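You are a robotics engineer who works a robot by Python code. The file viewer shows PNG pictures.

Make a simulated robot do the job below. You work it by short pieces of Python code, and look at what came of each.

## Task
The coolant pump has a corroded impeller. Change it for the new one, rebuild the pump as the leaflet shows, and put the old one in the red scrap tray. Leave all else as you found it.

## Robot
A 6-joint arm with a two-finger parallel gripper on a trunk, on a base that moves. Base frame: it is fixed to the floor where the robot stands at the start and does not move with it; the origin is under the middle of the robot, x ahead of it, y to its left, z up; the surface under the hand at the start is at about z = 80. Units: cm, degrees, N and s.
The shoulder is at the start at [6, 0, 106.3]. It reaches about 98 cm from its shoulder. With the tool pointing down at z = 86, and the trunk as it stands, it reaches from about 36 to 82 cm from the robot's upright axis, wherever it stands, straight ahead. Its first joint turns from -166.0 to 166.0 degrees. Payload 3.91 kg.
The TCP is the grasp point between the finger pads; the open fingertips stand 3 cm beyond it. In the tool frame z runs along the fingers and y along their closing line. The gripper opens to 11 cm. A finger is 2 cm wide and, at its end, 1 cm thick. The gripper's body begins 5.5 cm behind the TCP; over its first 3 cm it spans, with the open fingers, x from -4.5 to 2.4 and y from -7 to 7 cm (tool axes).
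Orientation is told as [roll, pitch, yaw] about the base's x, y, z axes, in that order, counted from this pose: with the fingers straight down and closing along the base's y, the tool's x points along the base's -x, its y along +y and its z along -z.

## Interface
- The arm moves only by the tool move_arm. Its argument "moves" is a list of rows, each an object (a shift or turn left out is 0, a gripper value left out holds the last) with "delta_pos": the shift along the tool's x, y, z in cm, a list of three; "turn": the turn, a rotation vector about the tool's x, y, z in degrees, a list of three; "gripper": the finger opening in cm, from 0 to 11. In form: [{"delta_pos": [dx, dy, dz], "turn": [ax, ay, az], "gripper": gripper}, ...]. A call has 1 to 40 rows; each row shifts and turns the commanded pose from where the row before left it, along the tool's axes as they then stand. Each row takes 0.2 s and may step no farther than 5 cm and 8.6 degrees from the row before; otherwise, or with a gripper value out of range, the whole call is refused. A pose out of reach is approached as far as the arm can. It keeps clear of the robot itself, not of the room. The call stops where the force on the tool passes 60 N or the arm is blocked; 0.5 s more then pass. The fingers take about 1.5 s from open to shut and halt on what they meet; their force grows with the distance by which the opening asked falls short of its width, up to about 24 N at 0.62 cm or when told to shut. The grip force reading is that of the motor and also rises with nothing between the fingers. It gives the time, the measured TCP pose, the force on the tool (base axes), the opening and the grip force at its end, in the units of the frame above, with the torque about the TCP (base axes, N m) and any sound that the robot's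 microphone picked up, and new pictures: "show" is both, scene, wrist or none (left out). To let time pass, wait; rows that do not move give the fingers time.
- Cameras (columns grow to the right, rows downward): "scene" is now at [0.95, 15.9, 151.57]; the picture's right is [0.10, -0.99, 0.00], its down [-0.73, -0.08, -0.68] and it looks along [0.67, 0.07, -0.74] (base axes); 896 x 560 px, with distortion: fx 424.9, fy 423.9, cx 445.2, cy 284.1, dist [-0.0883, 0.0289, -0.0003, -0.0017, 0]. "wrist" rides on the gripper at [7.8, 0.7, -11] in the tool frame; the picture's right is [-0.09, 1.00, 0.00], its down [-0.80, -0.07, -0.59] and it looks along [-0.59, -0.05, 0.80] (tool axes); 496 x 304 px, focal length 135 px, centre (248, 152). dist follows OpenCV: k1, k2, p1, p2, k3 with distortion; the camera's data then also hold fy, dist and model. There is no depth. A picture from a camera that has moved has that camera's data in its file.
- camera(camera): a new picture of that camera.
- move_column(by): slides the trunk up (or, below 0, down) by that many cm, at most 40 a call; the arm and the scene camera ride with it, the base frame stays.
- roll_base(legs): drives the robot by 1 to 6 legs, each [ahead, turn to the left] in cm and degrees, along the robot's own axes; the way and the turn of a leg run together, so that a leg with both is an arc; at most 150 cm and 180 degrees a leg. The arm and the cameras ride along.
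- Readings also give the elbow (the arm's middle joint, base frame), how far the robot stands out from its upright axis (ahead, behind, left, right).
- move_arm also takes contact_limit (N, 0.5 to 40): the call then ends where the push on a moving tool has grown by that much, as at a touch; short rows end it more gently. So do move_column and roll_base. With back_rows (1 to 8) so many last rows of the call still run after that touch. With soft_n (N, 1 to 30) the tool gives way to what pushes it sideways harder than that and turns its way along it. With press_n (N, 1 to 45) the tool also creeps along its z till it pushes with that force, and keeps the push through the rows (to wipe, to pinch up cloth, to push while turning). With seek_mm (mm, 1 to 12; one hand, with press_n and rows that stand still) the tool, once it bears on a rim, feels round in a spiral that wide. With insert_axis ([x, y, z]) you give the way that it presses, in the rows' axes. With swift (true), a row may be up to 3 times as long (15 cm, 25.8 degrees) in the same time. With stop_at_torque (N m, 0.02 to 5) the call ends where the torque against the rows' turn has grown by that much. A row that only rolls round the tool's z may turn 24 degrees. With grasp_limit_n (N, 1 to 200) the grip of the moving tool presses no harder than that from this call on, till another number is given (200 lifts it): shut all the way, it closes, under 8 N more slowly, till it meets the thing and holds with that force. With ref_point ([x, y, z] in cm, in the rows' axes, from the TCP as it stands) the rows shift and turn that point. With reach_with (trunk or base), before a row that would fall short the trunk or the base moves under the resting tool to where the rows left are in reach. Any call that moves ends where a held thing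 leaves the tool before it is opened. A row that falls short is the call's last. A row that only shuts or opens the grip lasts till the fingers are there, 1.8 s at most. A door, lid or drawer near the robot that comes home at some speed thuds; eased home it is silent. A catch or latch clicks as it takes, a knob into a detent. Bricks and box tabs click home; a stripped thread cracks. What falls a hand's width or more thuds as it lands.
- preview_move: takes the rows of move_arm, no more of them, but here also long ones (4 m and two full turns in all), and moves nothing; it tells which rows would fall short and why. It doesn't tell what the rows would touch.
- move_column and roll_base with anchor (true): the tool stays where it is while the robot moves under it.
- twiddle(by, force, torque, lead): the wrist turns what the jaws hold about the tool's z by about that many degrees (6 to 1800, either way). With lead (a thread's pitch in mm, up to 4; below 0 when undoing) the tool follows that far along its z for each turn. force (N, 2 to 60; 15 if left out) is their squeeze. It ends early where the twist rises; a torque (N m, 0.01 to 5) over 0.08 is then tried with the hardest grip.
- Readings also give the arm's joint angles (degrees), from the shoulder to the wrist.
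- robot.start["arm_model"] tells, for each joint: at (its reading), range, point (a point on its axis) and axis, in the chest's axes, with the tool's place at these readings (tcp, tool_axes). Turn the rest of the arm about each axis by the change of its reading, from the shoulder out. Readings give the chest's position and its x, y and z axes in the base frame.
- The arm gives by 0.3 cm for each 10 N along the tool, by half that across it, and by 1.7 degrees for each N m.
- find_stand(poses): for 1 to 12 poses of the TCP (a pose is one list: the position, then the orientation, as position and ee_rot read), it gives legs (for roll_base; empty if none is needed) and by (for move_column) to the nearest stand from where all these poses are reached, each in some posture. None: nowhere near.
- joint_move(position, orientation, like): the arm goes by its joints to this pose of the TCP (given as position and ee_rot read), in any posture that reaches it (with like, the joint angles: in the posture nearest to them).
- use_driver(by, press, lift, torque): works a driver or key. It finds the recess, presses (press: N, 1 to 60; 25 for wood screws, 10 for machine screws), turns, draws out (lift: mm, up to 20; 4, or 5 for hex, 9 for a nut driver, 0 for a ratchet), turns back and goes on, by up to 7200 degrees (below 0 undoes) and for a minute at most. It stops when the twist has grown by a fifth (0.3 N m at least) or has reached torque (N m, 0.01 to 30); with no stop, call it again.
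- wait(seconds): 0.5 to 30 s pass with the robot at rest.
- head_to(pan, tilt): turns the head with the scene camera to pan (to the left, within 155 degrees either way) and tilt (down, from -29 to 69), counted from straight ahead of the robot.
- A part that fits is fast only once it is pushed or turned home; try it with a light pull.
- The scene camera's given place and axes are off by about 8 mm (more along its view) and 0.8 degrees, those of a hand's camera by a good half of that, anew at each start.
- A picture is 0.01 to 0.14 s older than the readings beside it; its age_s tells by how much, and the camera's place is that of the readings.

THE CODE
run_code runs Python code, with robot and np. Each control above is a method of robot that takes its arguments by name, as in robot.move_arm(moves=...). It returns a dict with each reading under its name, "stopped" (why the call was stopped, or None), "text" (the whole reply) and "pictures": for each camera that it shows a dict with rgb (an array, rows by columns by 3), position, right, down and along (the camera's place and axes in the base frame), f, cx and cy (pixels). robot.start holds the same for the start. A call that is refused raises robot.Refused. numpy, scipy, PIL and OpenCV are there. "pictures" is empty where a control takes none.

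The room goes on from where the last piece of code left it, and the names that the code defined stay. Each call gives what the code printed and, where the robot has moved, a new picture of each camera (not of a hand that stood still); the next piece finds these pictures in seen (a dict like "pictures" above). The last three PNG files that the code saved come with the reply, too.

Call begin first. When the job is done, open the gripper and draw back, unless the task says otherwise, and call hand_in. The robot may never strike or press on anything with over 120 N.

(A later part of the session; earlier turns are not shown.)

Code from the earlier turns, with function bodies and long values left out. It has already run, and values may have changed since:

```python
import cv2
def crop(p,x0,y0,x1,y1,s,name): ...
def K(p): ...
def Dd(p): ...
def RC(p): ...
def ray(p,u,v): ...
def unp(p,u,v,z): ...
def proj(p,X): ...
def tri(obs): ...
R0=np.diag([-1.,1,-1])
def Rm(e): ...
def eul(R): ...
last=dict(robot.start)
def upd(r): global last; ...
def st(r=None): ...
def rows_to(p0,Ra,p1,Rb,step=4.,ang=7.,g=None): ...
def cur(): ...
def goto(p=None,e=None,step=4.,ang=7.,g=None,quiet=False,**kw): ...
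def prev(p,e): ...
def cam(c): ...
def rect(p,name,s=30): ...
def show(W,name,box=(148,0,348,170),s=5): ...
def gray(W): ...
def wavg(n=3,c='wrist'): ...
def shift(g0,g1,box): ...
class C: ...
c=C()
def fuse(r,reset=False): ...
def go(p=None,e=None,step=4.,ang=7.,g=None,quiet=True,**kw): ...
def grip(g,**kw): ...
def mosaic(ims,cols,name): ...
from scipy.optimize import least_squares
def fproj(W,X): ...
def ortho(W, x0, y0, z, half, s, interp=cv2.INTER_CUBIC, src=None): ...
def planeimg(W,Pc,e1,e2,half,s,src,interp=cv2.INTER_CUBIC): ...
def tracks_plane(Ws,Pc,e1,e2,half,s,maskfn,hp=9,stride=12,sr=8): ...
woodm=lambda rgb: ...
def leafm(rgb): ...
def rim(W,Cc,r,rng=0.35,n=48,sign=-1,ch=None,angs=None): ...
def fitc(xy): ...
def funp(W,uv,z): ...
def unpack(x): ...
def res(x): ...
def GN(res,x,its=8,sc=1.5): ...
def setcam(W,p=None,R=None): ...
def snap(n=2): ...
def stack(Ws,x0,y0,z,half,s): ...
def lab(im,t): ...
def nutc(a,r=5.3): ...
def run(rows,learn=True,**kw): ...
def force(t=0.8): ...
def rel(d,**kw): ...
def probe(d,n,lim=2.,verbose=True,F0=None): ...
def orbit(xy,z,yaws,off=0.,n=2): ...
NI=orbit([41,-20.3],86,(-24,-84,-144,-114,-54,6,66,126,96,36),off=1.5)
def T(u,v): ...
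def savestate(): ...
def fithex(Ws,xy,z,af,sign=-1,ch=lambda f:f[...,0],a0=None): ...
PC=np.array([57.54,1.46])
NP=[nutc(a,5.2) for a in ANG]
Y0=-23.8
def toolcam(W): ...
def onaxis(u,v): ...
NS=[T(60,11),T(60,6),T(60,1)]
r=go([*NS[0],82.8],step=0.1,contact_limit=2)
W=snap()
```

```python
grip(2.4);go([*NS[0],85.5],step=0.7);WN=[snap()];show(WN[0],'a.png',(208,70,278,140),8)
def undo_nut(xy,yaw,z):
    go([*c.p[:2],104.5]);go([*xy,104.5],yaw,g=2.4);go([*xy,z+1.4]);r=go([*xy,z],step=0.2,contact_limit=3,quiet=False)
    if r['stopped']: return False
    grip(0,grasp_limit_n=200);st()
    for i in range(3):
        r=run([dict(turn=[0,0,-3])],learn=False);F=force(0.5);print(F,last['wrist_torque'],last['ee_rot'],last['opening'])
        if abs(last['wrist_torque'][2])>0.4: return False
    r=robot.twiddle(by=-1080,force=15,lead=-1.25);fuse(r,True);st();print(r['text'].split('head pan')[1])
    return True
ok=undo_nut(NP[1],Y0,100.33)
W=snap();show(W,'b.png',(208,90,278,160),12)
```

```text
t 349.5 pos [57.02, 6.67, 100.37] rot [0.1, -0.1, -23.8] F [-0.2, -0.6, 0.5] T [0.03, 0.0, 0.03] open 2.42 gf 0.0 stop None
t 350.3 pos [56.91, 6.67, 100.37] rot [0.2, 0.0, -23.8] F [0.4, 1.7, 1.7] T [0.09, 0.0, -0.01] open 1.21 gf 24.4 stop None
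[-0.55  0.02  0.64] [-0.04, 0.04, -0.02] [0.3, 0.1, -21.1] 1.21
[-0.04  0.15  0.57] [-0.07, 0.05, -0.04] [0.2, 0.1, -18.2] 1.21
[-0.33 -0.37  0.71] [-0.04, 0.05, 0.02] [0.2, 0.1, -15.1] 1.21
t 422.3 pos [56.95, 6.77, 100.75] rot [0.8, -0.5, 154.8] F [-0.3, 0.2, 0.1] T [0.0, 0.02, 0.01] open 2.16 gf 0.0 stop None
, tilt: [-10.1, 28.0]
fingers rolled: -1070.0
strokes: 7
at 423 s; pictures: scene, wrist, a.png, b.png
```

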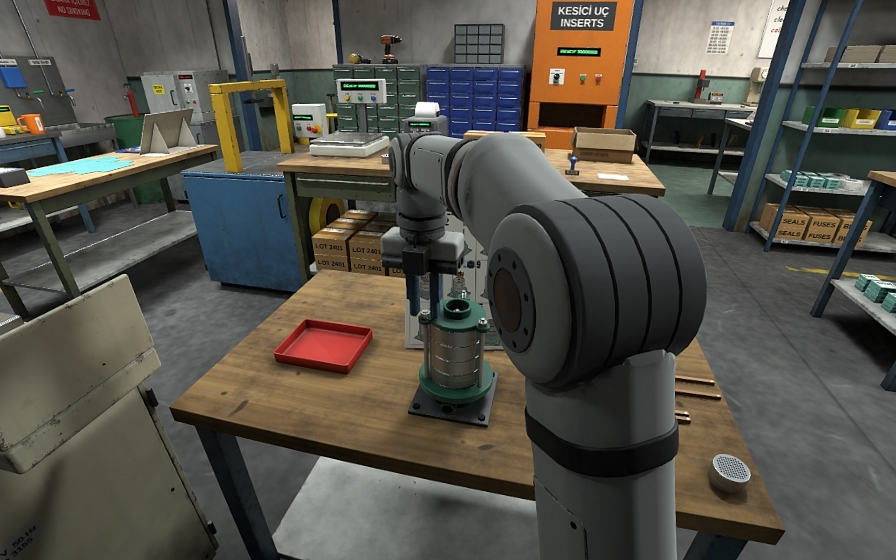

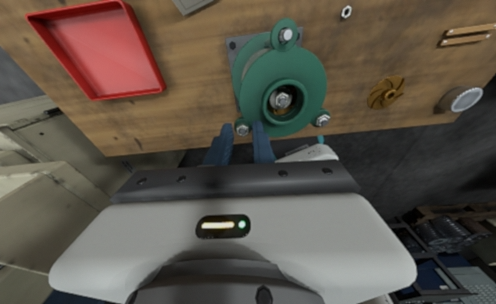

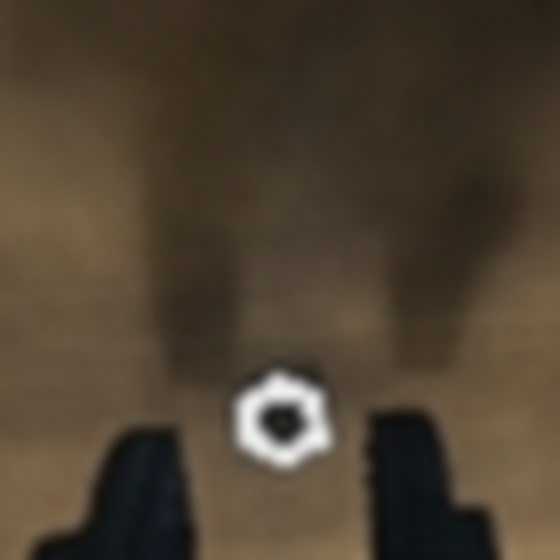

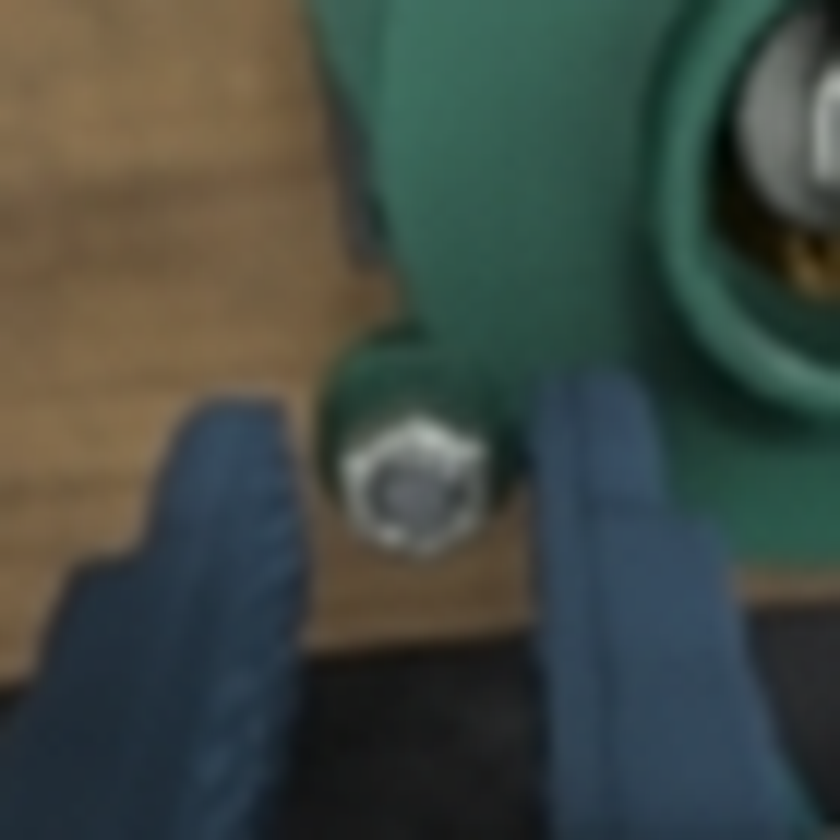

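```python
def finish_nut(xy,z):
    y=eul(c.R)[2]
    while y>10:y-=60
    y0=eul(c.R)[2]
    go([*xy,z],y0);go([*xy,z],(y0+y)/2,ang=8);go([*xy,z],y,ang=8,quiet=False)
    r=robot.twiddle(by=-1200,force=15,lead=-1.25);fuse(r,True);st();print(r['text'].split('head pan')[1])
    return r['stopped'] and 'still held' in r['stopped']
def yawto(y,p=None,**kw):
    y0=eul(c.R)[2];p=c.p.copy() if p is None else np.array(p)
    if abs(y-y0)>150: go((c.p+p)/2,(y+y0)/2,**kw)
    return go(p,y,**kw)
def setdown(xy,zexp,yaw=None,g=2.4,up=2.3,lim=2):
    go([*c.p[:2],104.5],step=0.5,contact_limit=4);yawto(Y0 if yaw is None else yaw,[*c.p[:2],104.5])
    go([*xy,104.5]);go([*xy,zexp+2]);go([*xy,zexp+0.8])
    r=go([*xy,zexp-0.6],step=0.1,contact_limit=lim);print(force(),c.p)
    if not r['stopped']: print('no contact');return None
    z=c.p[2];grip(g);go([*xy,z+up],step=0.7);return snap()
if finish_nut(NP[1],100.68):
    W=snap();show(W,'a.png',(208,90,278,160),8)
    WN.append(setdown(NS[1],83.25));show(WN[-1],'b.png',(178,70,308,140),8)
```

```text
t 428.9 pos [56.9, 6.63, 100.64] rot [0.0, -0.2, -25.1] F [-0.1, -0.3, 0.1] T [0.02, -0.01, -0.01] open 2.16 gf 0.0 stop None
t 460.8 pos [57.04, 6.49, 101.33] rot [0.4, -0.2, 154.7] F [0.2, 0.0, 0.2] T [0.0, 0.03, -0.04] open 1.25 gf 12.9 stop it has come off its thread and is still held
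, tilt: [-10.1, 28.0]
fingers rolled: -540.0
strokes: 4
stopped: it has come off its thread and is still held
t 476.0 pos [57.29, -18.66, 82.96] rot [-0.2, 0.1, -23.6] F [-1.4, -0.6, 0.6] T [-0.04, 0.02, 0.03] open 1.24 gf 24.2 stop stopped in row 12: the force on the tool changed by as much as was asked; the commanded pose now lies on the row's line, as far along as the tool got
[-0.13 -0.08  0.77] [ 57.318 -18.723  82.96 ]
at 479 s; pictures: scene, wrist, a.png, b.png
```

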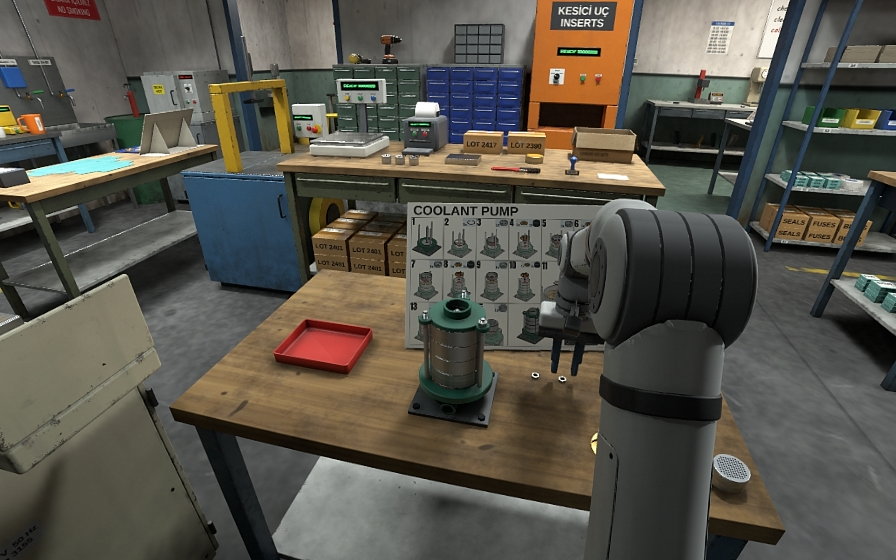

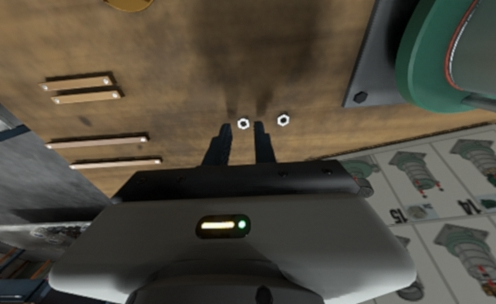

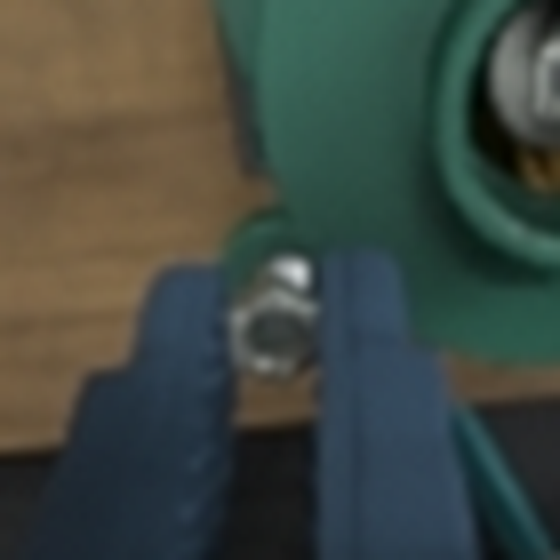

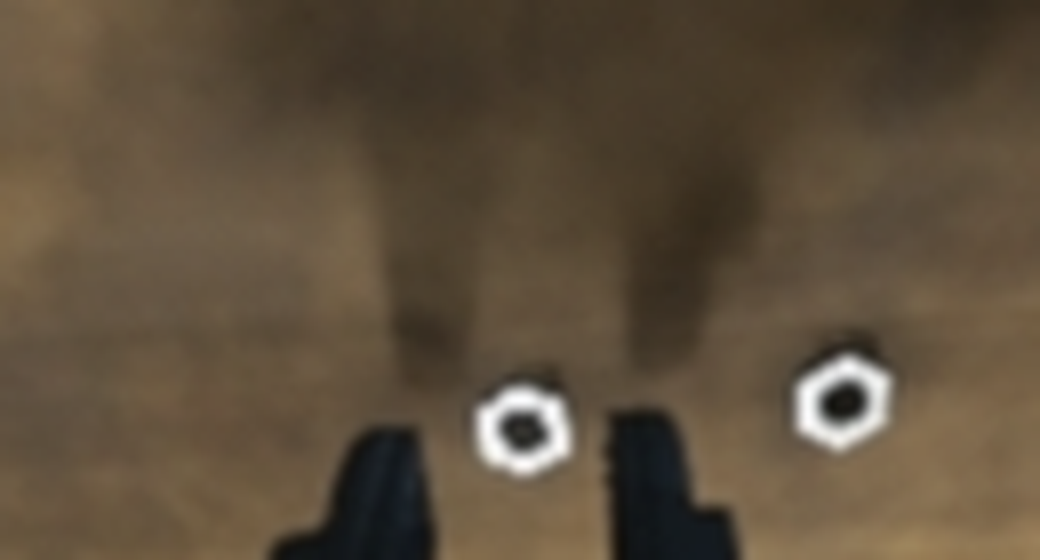

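```python
if undo_nut(NP[2],Y0,100.33) and finish_nut(NP[2],100.68):
    W=snap();show(W,'a.png',(208,90,278,160),8)
    WN.append(setdown(NS[2],83.2));show(WN[-1],'b.png',(198,70,348,140),8)
```

```text
t 484.7 pos [53.34, -1.62, 100.31] rot [0.2, 0.1, -24.1] F [-0.4, -0.2, -0.3] T [0.01, 0.04, -0.03] open 2.46 gf 0.0 stop None
t 485.5 pos [53.36, -1.61, 100.36] rot [0.1, 0.1, -24.1] F [1.7, -0.2, 1.3] T [0.03, -0.01, -0.01] open 1.24 gf 23.5 stop None
[-0.27 -0.04  0.59] [-0.02, 0.08, 0.01] [0.0, 0.2, -21.1] 1.22
[-0.23  0.11  0.81] [-0.06, 0.06, -0.03] [0.3, -0.2, -18.0] 1.22
[-0.65 -0.39  0.65] [-0.09, 0.0, 0.01] [0.3, -0.3, -15.0] 1.22
t 557.1 pos [53.32, -1.71, 100.66] rot [0.0, -0.7, 144.7] F [0.2, -0.6, -0.7] T [-0.03, -0.01, 0.01] open 2.13 gf 0.0 stop None
, tilt: [-10.1, 28.0]
fingers rolled: -1060.0
strokes: 7
t 563.3 pos [53.41, -1.46, 100.69] rot [-0.2, 0.0, -35.1] F [-0.3, -1.2, 0.5] T [-0.01, 0.01, -0.01] open 2.13 gf 0.1 stop None
t 596.0 pos [53.37, -1.64, 101.38] rot [0.3, 0.0, 145.3] F [-0.3, 0.5, -0.6] T [0.03, 0.01, 0.01] open 1.25 gf 12.7 stop it has come off its thread and is still held
, tilt: [-10.1, 28.0]
fingers rolled: -540.0
strokes: 4
stopped: it has come off its thread and is still held
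t 610.9 pos [55.34, -23.29, 83.1] rot [0.0, 0.1, -23.5] F [0.2, 0.5, 0.8] T [-0.04, 0.0, 0.0] open 1.22 gf 23.4 stop stopped in row 12: the force on the tool changed by as much as was asked; the commanded pose now lies on the row's line, as far along as the tool got
[ 0.14 -0.02  0.64] [ 55.306 -23.299  83.1  ]
at 614 s; pictures: scene, wrist, a.png, b.png
```

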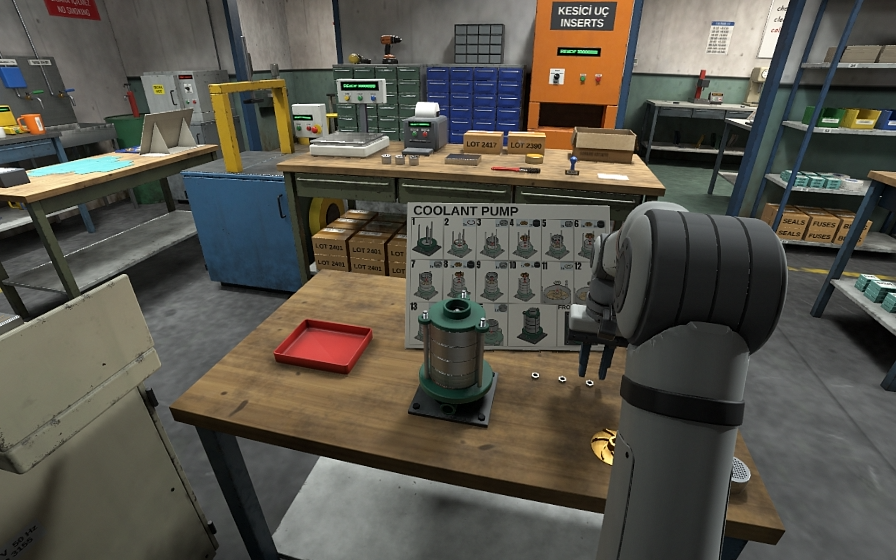

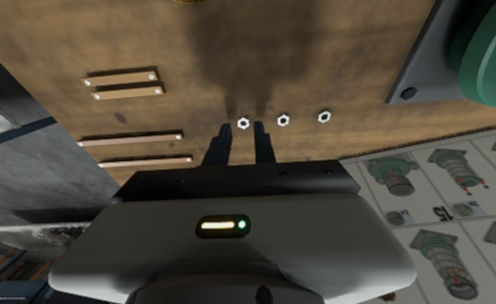

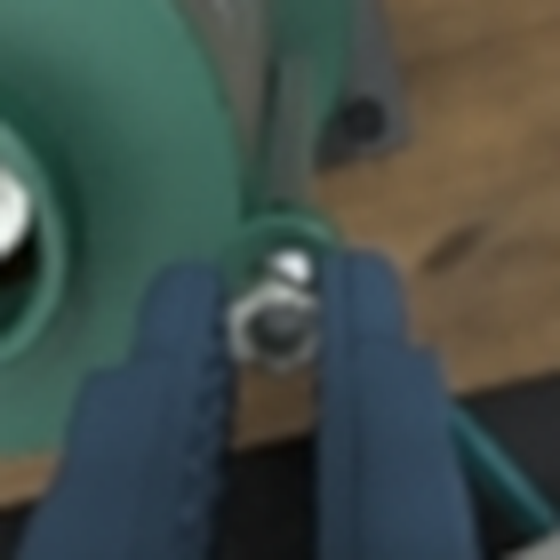

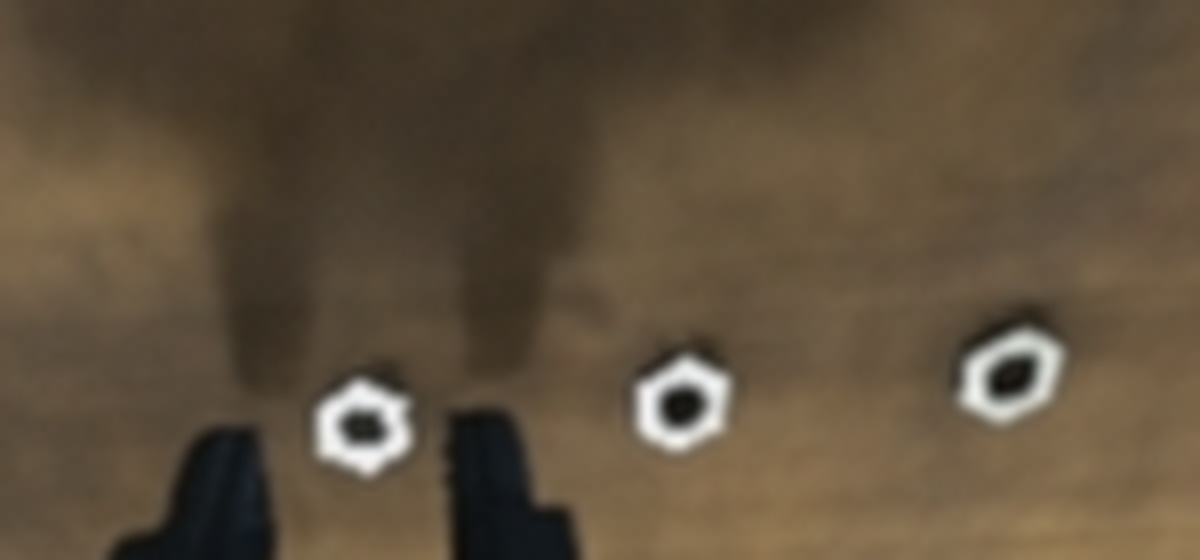

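```python
go([*c.p[:2],104.5]);go([*PC,104.5],Y0,g=5.5);go([*PC,102.3]);Wcov0=snap(3);go([*PC,100.38],step=0.2,contact_limit=3,quiet=False)
Wcov1=snap(3)
grip(0,grasp_limit_n=200);st();print(force())
L=probe([0,0,0.15],10,9,F0=np.zeros(3))
Wcov2=snap(3);show(Wcov2,'a.png',(178,60,318,170),7)
```

```text
t 621.0 pos [57.57, 1.5, 100.43] rot [-0.2, 0.0, -24.1] F [-0.1, -0.4, -0.1] T [0.0, 0.01, -0.03] open 5.52 gf 0.1 stop None
t 622.6 pos [57.58, 1.49, 100.42] rot [-0.2, 0.0, -24.1] F [1.2, -1.0, 1.2] T [0.02, 0.01, -0.01] open 4.37 gf 23.8 stop None
[-0.51 -0.53  0.55]
[ 57.543   1.464 100.535] [-0.59 -0.02 -1.67] [57.59, 1.49, 100.42] 4.37
[ 57.543   1.464 100.685] [-0.59 -0.23 -4.4 ] [57.69, 1.5, 100.56] 4.37
[ 57.543   1.464 100.835] [-0.2  -0.04 -4.21] [57.65, 1.53, 100.64] 4.37
[ 57.543   1.464 100.985] [-0.07  0.18 -3.97] [57.6, 1.38, 100.92] 4.37
[ 57.543   1.464 101.135] [-0.01  0.11 -4.22] [57.58, 1.51, 100.85] 4.37
[ 57.543   1.464 101.285] [ 0.15 -0.3  -4.11] [57.67, 1.57, 101.17] 4.37
[ 57.543   1.464 101.435] [-0.14  0.23 -3.91] [57.46, 1.47, 101.36] 4.37
[ 57.543   1.464 101.585] [ 0.04 -0.26 -4.  ] [57.64, 1.46, 101.35] 4.37
[ 57.543   1.464 101.735] [ 0.22 -0.46 -4.13] [57.59, 1.51, 101.73] 4.37
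[ 57.543   1.464 101.885] [-0.15  0.01 -4.27] [57.7, 1.49, 101.82] 4.37
at 636 s; pictures: scene, wrist, a.png
```

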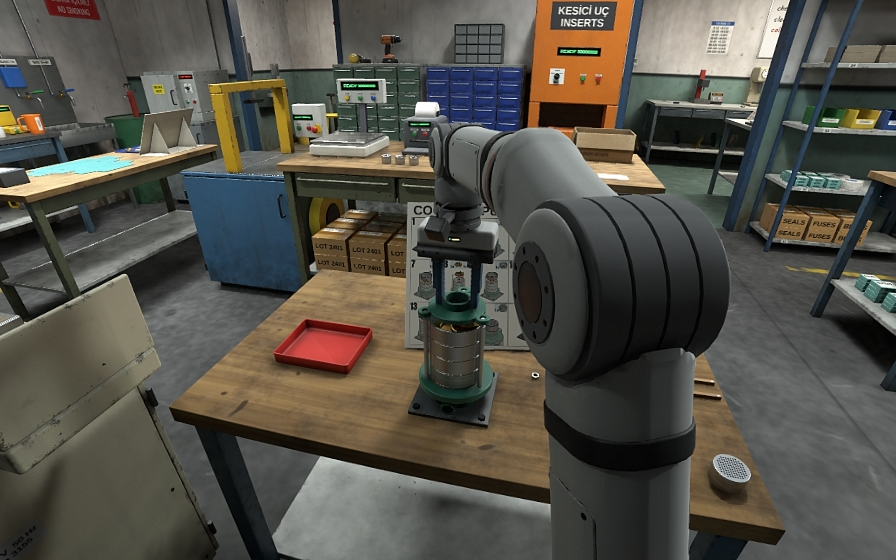

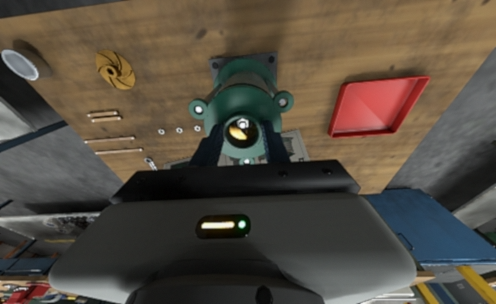

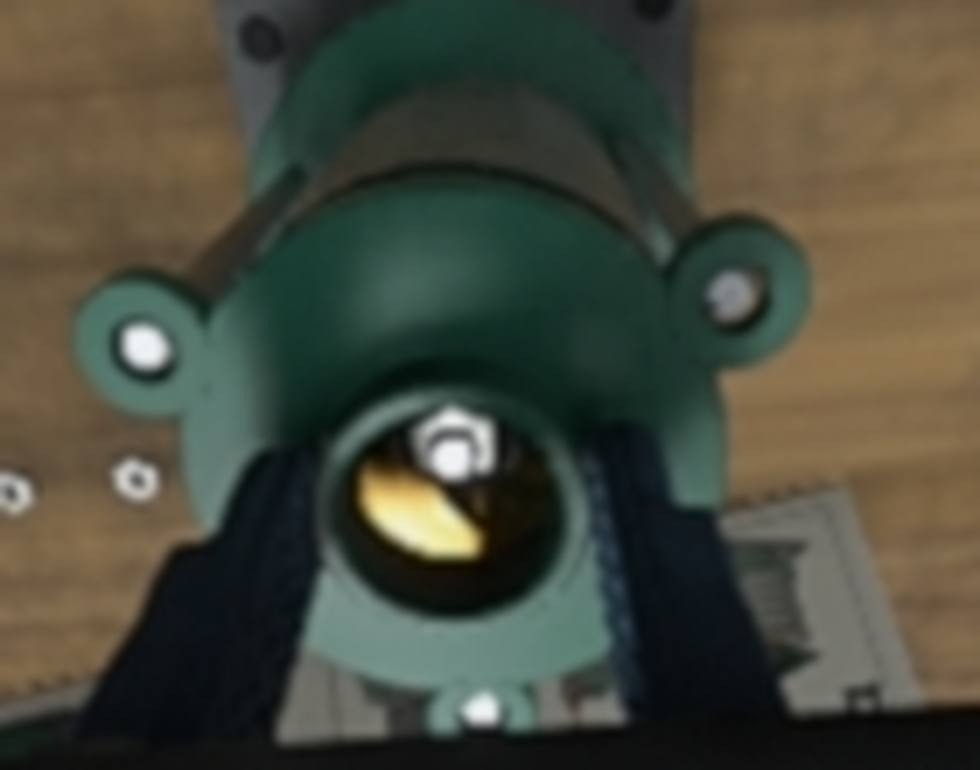

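```python
go([*PC,103.5],step=0.2,contact_limit=4);Wcov3=snap(3)
go([*PC,106],step=1);CP=T(43.5,55)
go([*CP,106],step=2);go([*CP,87],step=2);go([*CP,85.2],step=0.5)
r=go([*CP,83.0],step=0.1,contact_limit=5);print(force(),c.p)
Wcov4=snap(3);show(Wcov4,'a.png',(178,60,318,170),7)
```

```text
t 651.4 pos [61.96, 32.72, 84.06] rot [-0.2, 0.0, -24.1] F [-0.6, 0.4, -2.0] T [0.07, -0.02, 0.01] open 4.37 gf 23.9 stop stopped in row 16: the force on the tool changed by as much as was asked; the commanded pose now lies on the row's line, as far along as the tool got
[-0.63 -0.18 -2.  ] [61.996 32.769 84.06 ]
at 653 s; pictures: scene, wrist, a.png
```

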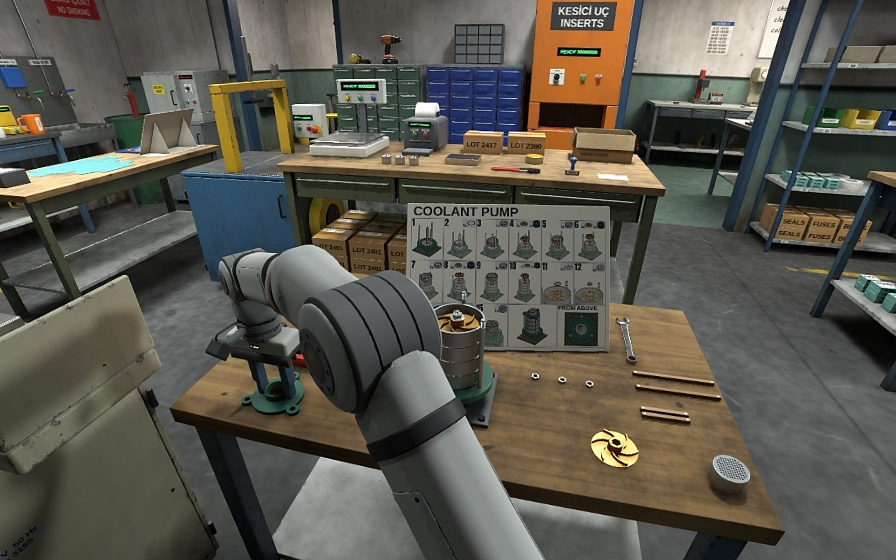

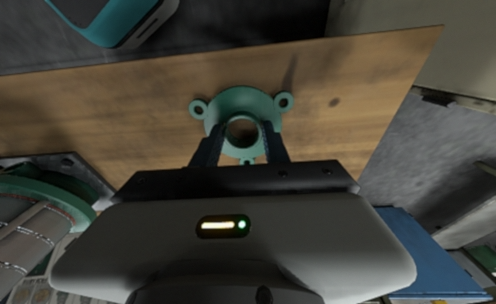

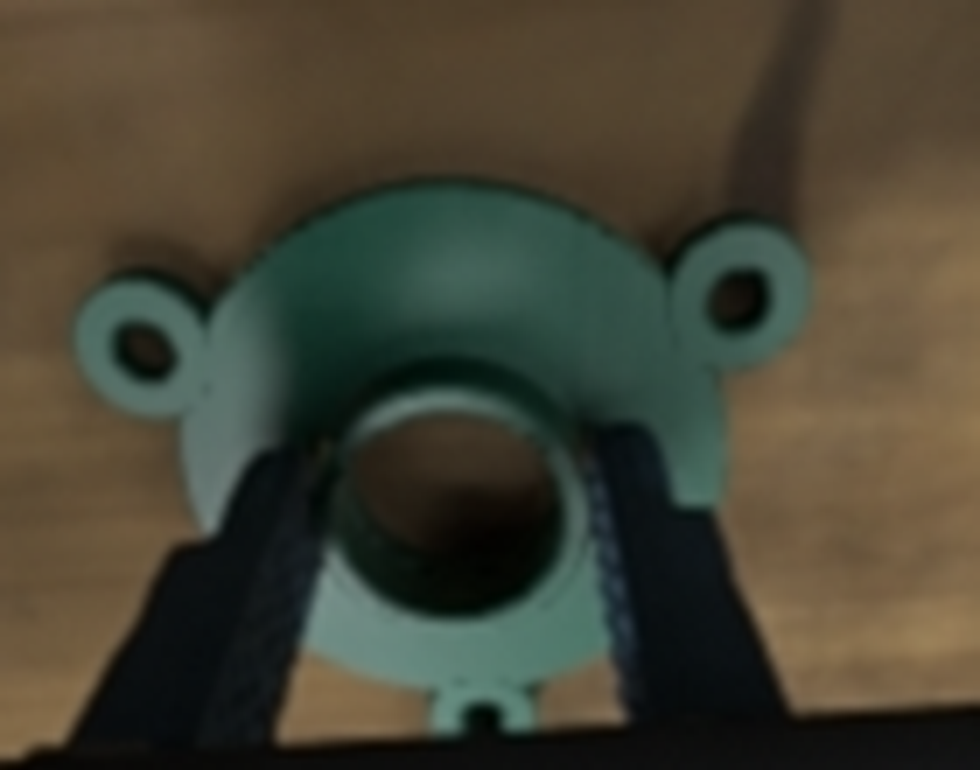

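```python
rel([0,0,-0.08],learn=False);print(force());COVp=c.p.copy();grip(5.6);Wcov5=snap(3);go([*CP,88],step=1);go([*CP,105]);go([*PC,105]);grip(11)
V2=orbit(PC,102.3,(-24,-84,-144,-114,-54,6,66,126,156,96,36),off=1.0)
mosaic([lab(stack(V2,*PC,z,6,37),z) for z in (98.3,97.8,97.2,96.6,96.3,95.2)],3,'a.png')
mosaic([cv2.resize(W['rgb'][50:150,190:300],None,fx=4,fy=4,interpolation=cv2.INTER_CUBIC) for W in V2[:6]],3,'b.png')
S=wavg(3,'scene');crop(S,410,280,510,400,8,'c.png')
```

```text
[-0.43 -0.1  -1.84]
at 688 s; pictures: scene, wrist, a.png, b.png, c.png
```

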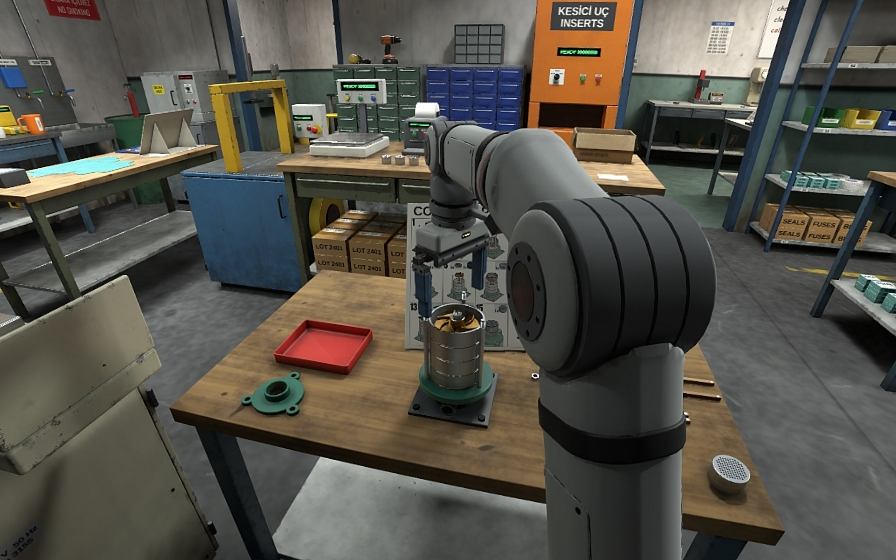

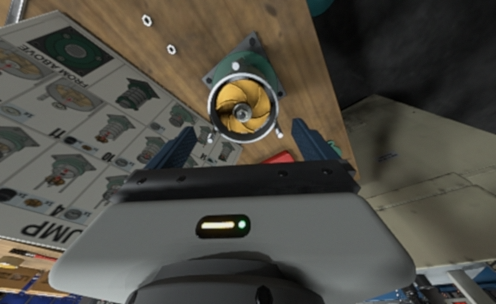

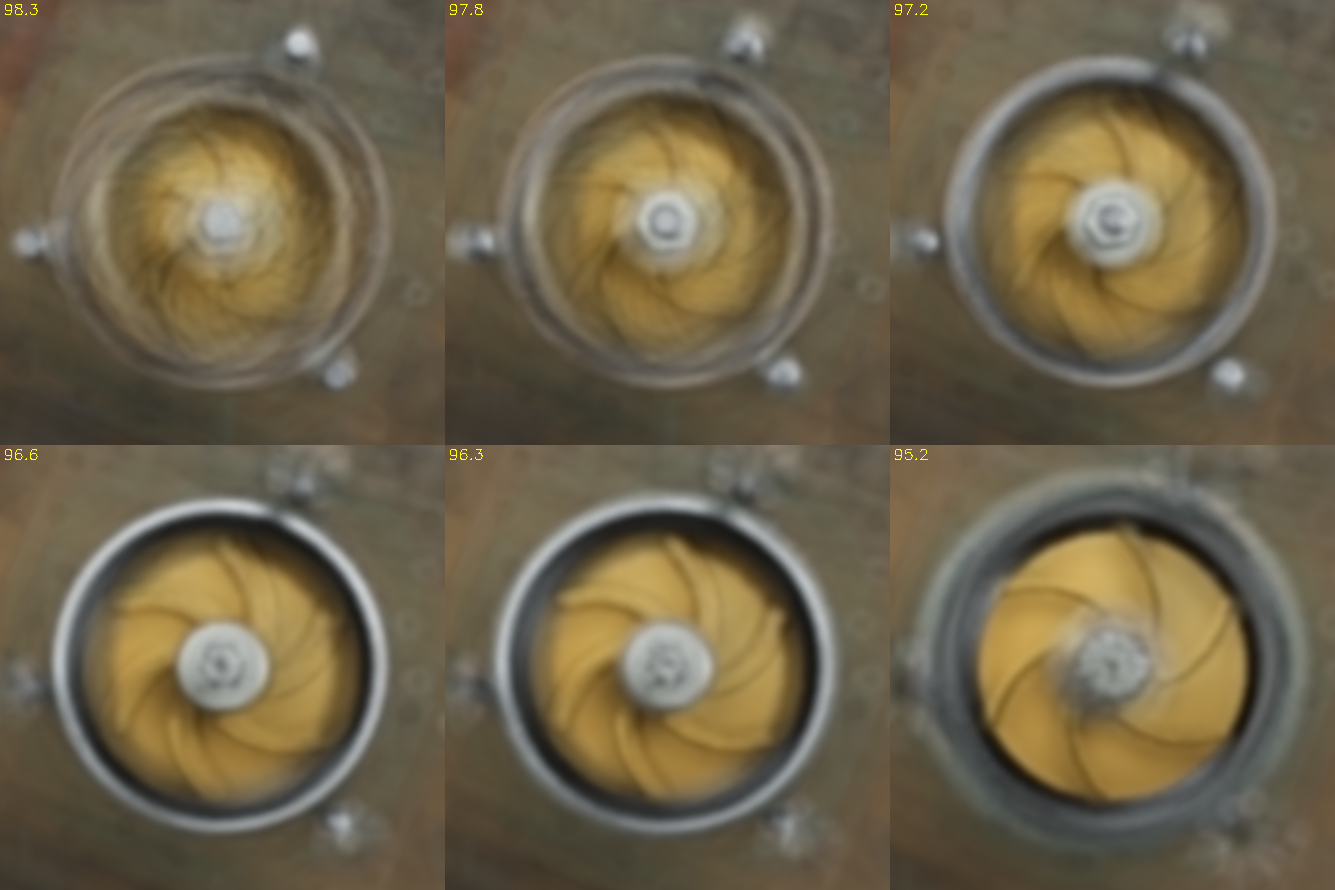

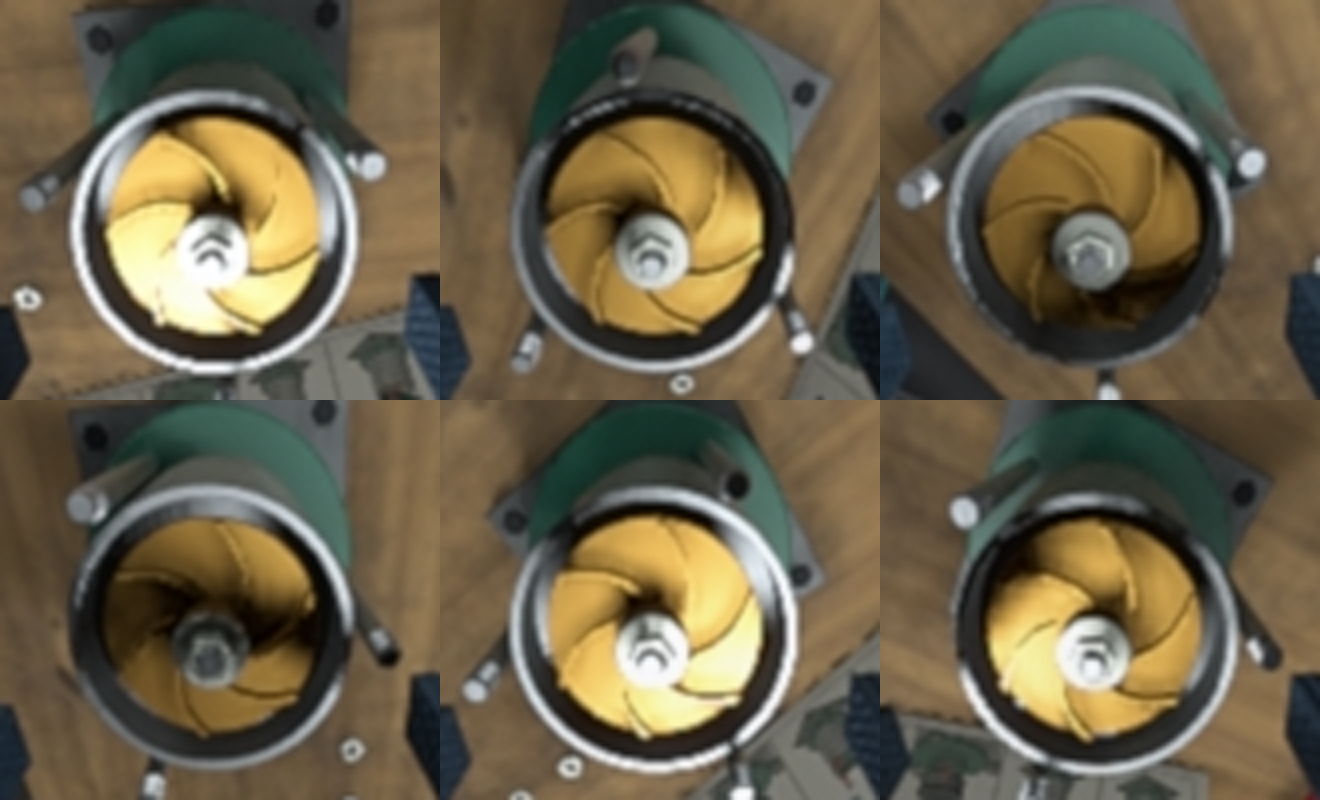

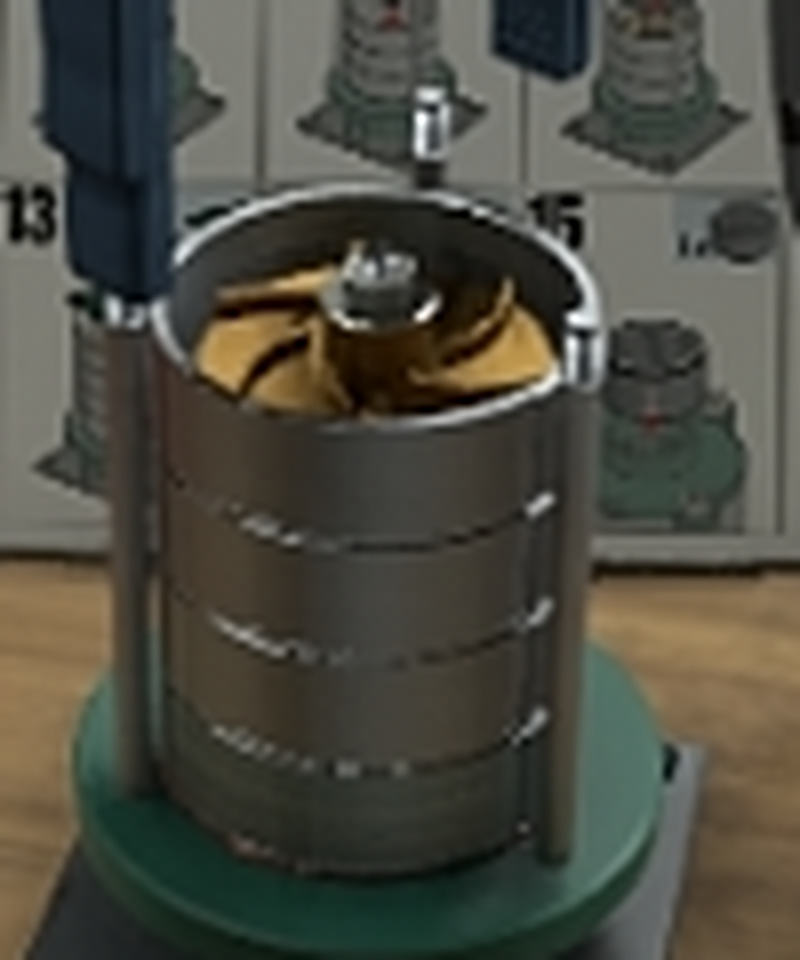

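```python
mosaic([lab(stack(V2,*PC,z,1.7,65),round(z,2)) for z in np.arange(98.4,96.05,-0.1)],6,'a.png')
for z in np.arange(97.0,97.8,0.1): print(round(z,1),fithex(V2,PC,z,1.33,a0=6))
def fitcircle3d(Ws,c0,r0,sign=-1,ch=None,rng=0.2,far=None,its=3,fixr=None,fixz=False):
    q=np.array([*c0,r0],float)
    for it in range(its):
        E=[]
        for W in Ws:
            angs=np.arange(0,360,7.5)
            if far is not None:
                d=q[:2]-W['position'][:2];a0=np.degrees(np.arctan2(d[1],d[0]));angs=a0+(np.arange(-75,76,7.5) if far else np.arange(105,256,7.5))
            e=rim(W,q[:3],q[3],rng,sign=sign,ch=ch,angs=angs)
            if len(e): E.append((W,e))
        gm=np.median(np.concatenate([e[:,2] for W,e in E]))
        def f(q_):
            return np.concatenate([(np.hypot(*(funp(W,e[:,:2],q_[2])[:,:2]-q_[:2]).T)-q_[3])*np.clip(e[:,2]/gm,0,1) for W,e in E]+[[(q_[3]-(fixr or q_[3]))*30,(q_[2]-c0[2])*(30 if fixz else 0.05)]])
        s_=least_squares(f,q,loss='cauchy',f_scale=0.03);q=s_.x
    return np.r_[q,np.median(abs(s_.fun))]
print('washer',fitcircle3d(V2,[*PC,96.7],1.2,ch=lambda f:f[...,2]))
print('casing outer',fitcircle3d(V2,[*PC,96.6],4.5,ch=lambda f:f[...,2]))
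print('casing inner',fitcircle3d(V2,[*PC,96.6],4.1,sign=1,ch=lambda f:f[...,2]))
print('imp disc',fitcircle3d(V2,[*PC,95.2],3.6,ch=lambda f:f[...,0]-f[...,2]))
print('new imp disc',fitcircle3d(NI,[40.95,-20.5,80.2],3.6,ch=lambda f:f[...,0]-f[...,2]))
for z in (81.5,81.6,81.7,81.8): print(z,fithex(NI,[40.95,-20.5],z,1.15,sign=1))
```

```text
97.0 [57.59   1.469  3.756  1.095  1.426]
97.1 [57.591  1.461  5.117  1.161  1.751]
97.2 [57.591  1.462  5.422  1.201  2.08 ]
97.3 [57.593  1.461  5.817  1.235  2.186]
97.4 [57.597  1.462  5.153  1.276  2.089]
97.5 [57.608  1.465  5.482  1.35   2.034]
97.6 [57.599  1.463  5.525  1.42   2.263]
97.7 [57.589  1.461  6.519  1.456  2.449]
washer [57.566  1.454 96.704  1.189  0.028]
casing outer [57.586  1.526 96.653  4.491  0.02 ]
casing inner [57.58   1.532 96.505  4.176  0.022]
imp disc [57.562  1.451 95.243  3.634  0.038]
new imp disc [ 40.943 -20.463  80.284   3.58    0.022]
81.5 [ 40.94  -20.462  11.9     1.119   8.019]
81.6 [ 40.928 -20.46   12.433   1.12    8.452]
81.7 [ 40.919 -20.459  12.922   1.114   8.508]
81.8 [ 40.906 -20.457  12.639   1.114   8.165]
at 688 s; pictures: a.png
```

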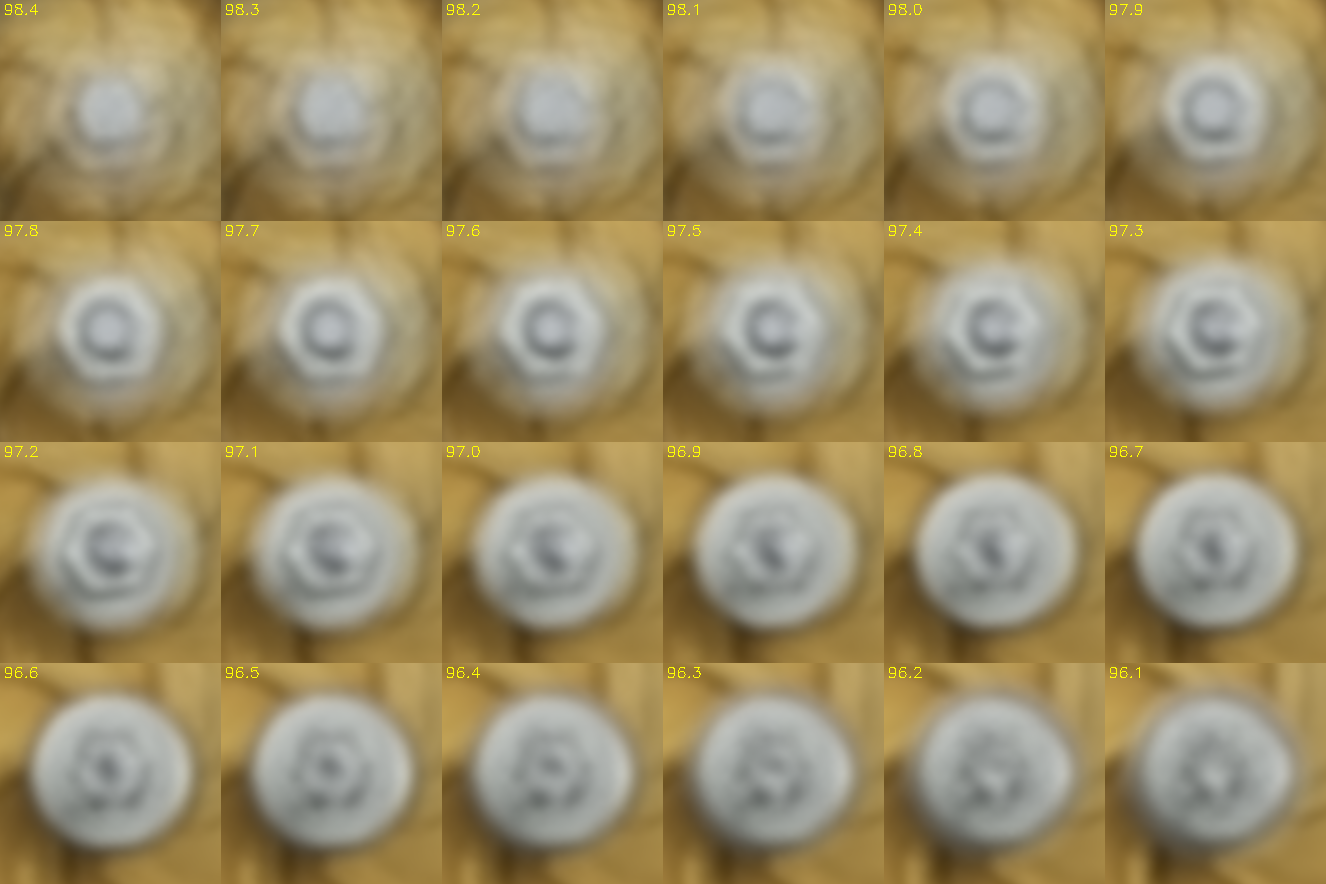

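```python
SC=np.array([57.56,1.46])
go([*SC,102.5],Y0,g=2.4);go([*SC,101.3]);r=go([*SC,99.95],step=0.2,contact_limit=3,quiet=False)
Wa=snap();grip(0,grasp_limit_n=200);st()
for i in range(8):
    r=run([dict(turn=[0,0,-3])],learn=False);F=force(0.5);print(F,last['wrist_torque'],last['ee_rot'],last['opening'])
    if abs(last['wrist_torque'][2])>0.4: break
Wb=snap()
mosaic([ortho(w,*SC,95.5,5,60) for w in (Wa,Wb)],2,'a.png')
```

```text
t 692.8 pos [57.55, 1.45, 99.77] rot [0.2, 0.0, -23.9] F [0.5, 1.1, -0.7] T [0.03, -0.04, 0.01] open 2.36 gf 0.1 stop None
t 694.1 pos [57.54, 1.43, 99.78] rot [0.2, 0.0, -23.9] F [0.0, -0.4, -0.3] T [0.01, 0.0, -0.01] open 1.24 gf 23.6 stop None
[-0.24 -0.09 -0.05] [0.05, 0.05, -0.04] [0.1, 0.0, -21.0] 1.24
[-1.61  0.13 -0.16] [0.07, 0.08, -0.05] [0.1, 0.2, -17.9] 1.24
[ 1.47 -0.68 -0.02] [0.0, -0.06, -0.03] [0.2, 0.1, -14.9] 1.24
[ 2.29 -0.47 -0.28] [-0.05, -0.08, -0.06] [0.1, 0.0, -11.9] 1.24
[-1.4  -0.19 -0.75] [-0.03, 0.01, -0.02] [0.0, -0.1, -9.2] 1.24
[-1.42 -0.1  -0.53] [-0.01, 0.05, -0.02] [0.0, 0.1, -6.2] 1.24
[-1.8   0.44 -0.66] [0.04, 0.04, -0.06] [0.0, 0.0, -2.9] 1.24
[-1.64 -0.15 -0.42] [0.01, 0.01, -0.04] [0.0, 0.1, -0.2] 1.24
at 703 s; pictures: scene, wrist, a.png
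```

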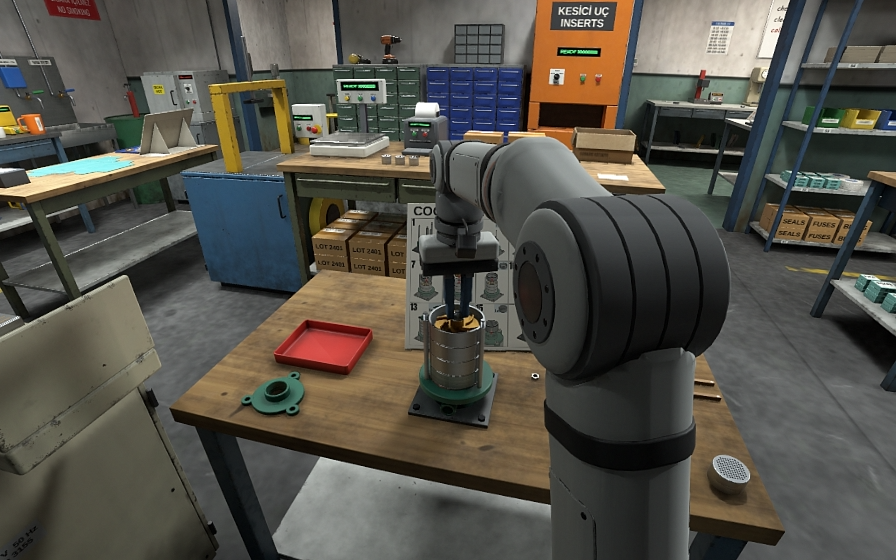

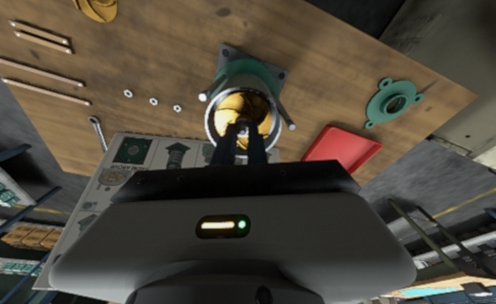

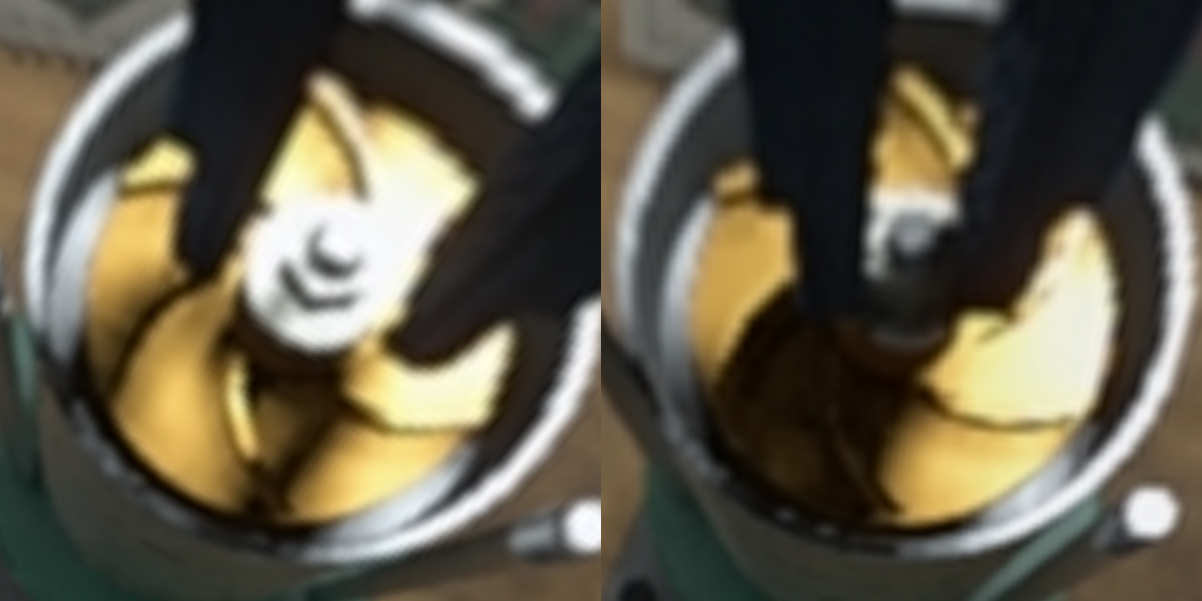

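```python
r=robot.twiddle(by=-900,force=15,lead=-1.25);fuse(r,True);st();print(r['text'].split('head pan')[1])
W=snap();show(W,'a.png',(208,90,278,160),8)
NS.append(T(54.5,11))
held=r['stopped'] and 'still held' in r['stopped']
if held or finish_nut(SC,100.22):
    W=snap();show(W,'b.png',(208,90,278,160),8)
    WN.append(setdown(NS[3],83.2));show(WN[-1],'c.png',(178,70,308,170),8)
```

```text
t 772.6 pos [57.6, 1.56, 100.02] rot [0.1, -0.5, 0.1] F [1.2, 0.3, 0.1] T [0.0, 0.02, 0.0] open 2.15 gf 0.0 stop None
, tilt: [-10.1, 28.0]
fingers rolled: -900.0
strokes: 7
t 774.5 pos [57.56, 1.37, 100.26] rot [0.1, 0.1, 0.0] F [0.3, 0.0, 0.1] T [-0.01, 0.0, -0.03] open 2.15 gf 0.1 stop None
t 818.1 pos [57.5, 1.47, 100.86] rot [0.2, -0.5, 150.5] F [0.0, -0.4, -0.5] T [0.01, -0.03, -0.03] open 1.26 gf 13.9 stop it has come off its thread and is still held
, tilt: [-10.1, 28.0]
fingers rolled: -690.0
strokes: 5
stopped: it has come off its thread and is still held
t 832.4 pos [54.22, -11.89, 83.27] rot [0.0, -0.1, -23.7] F [0.4, -0.3, 0.1] T [-0.05, -0.02, 0.0] open 1.23 gf 24.1 stop stopped in row 10: the force on the tool changed by as much as was asked; the commanded pose now lies on the row's line, as far along as the tool got
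[ 0.21 -0.11  0.93] [ 54.316 -11.923  83.269]
at 835 s; pictures: scene, wrist, a.png, b.png, c.png
```

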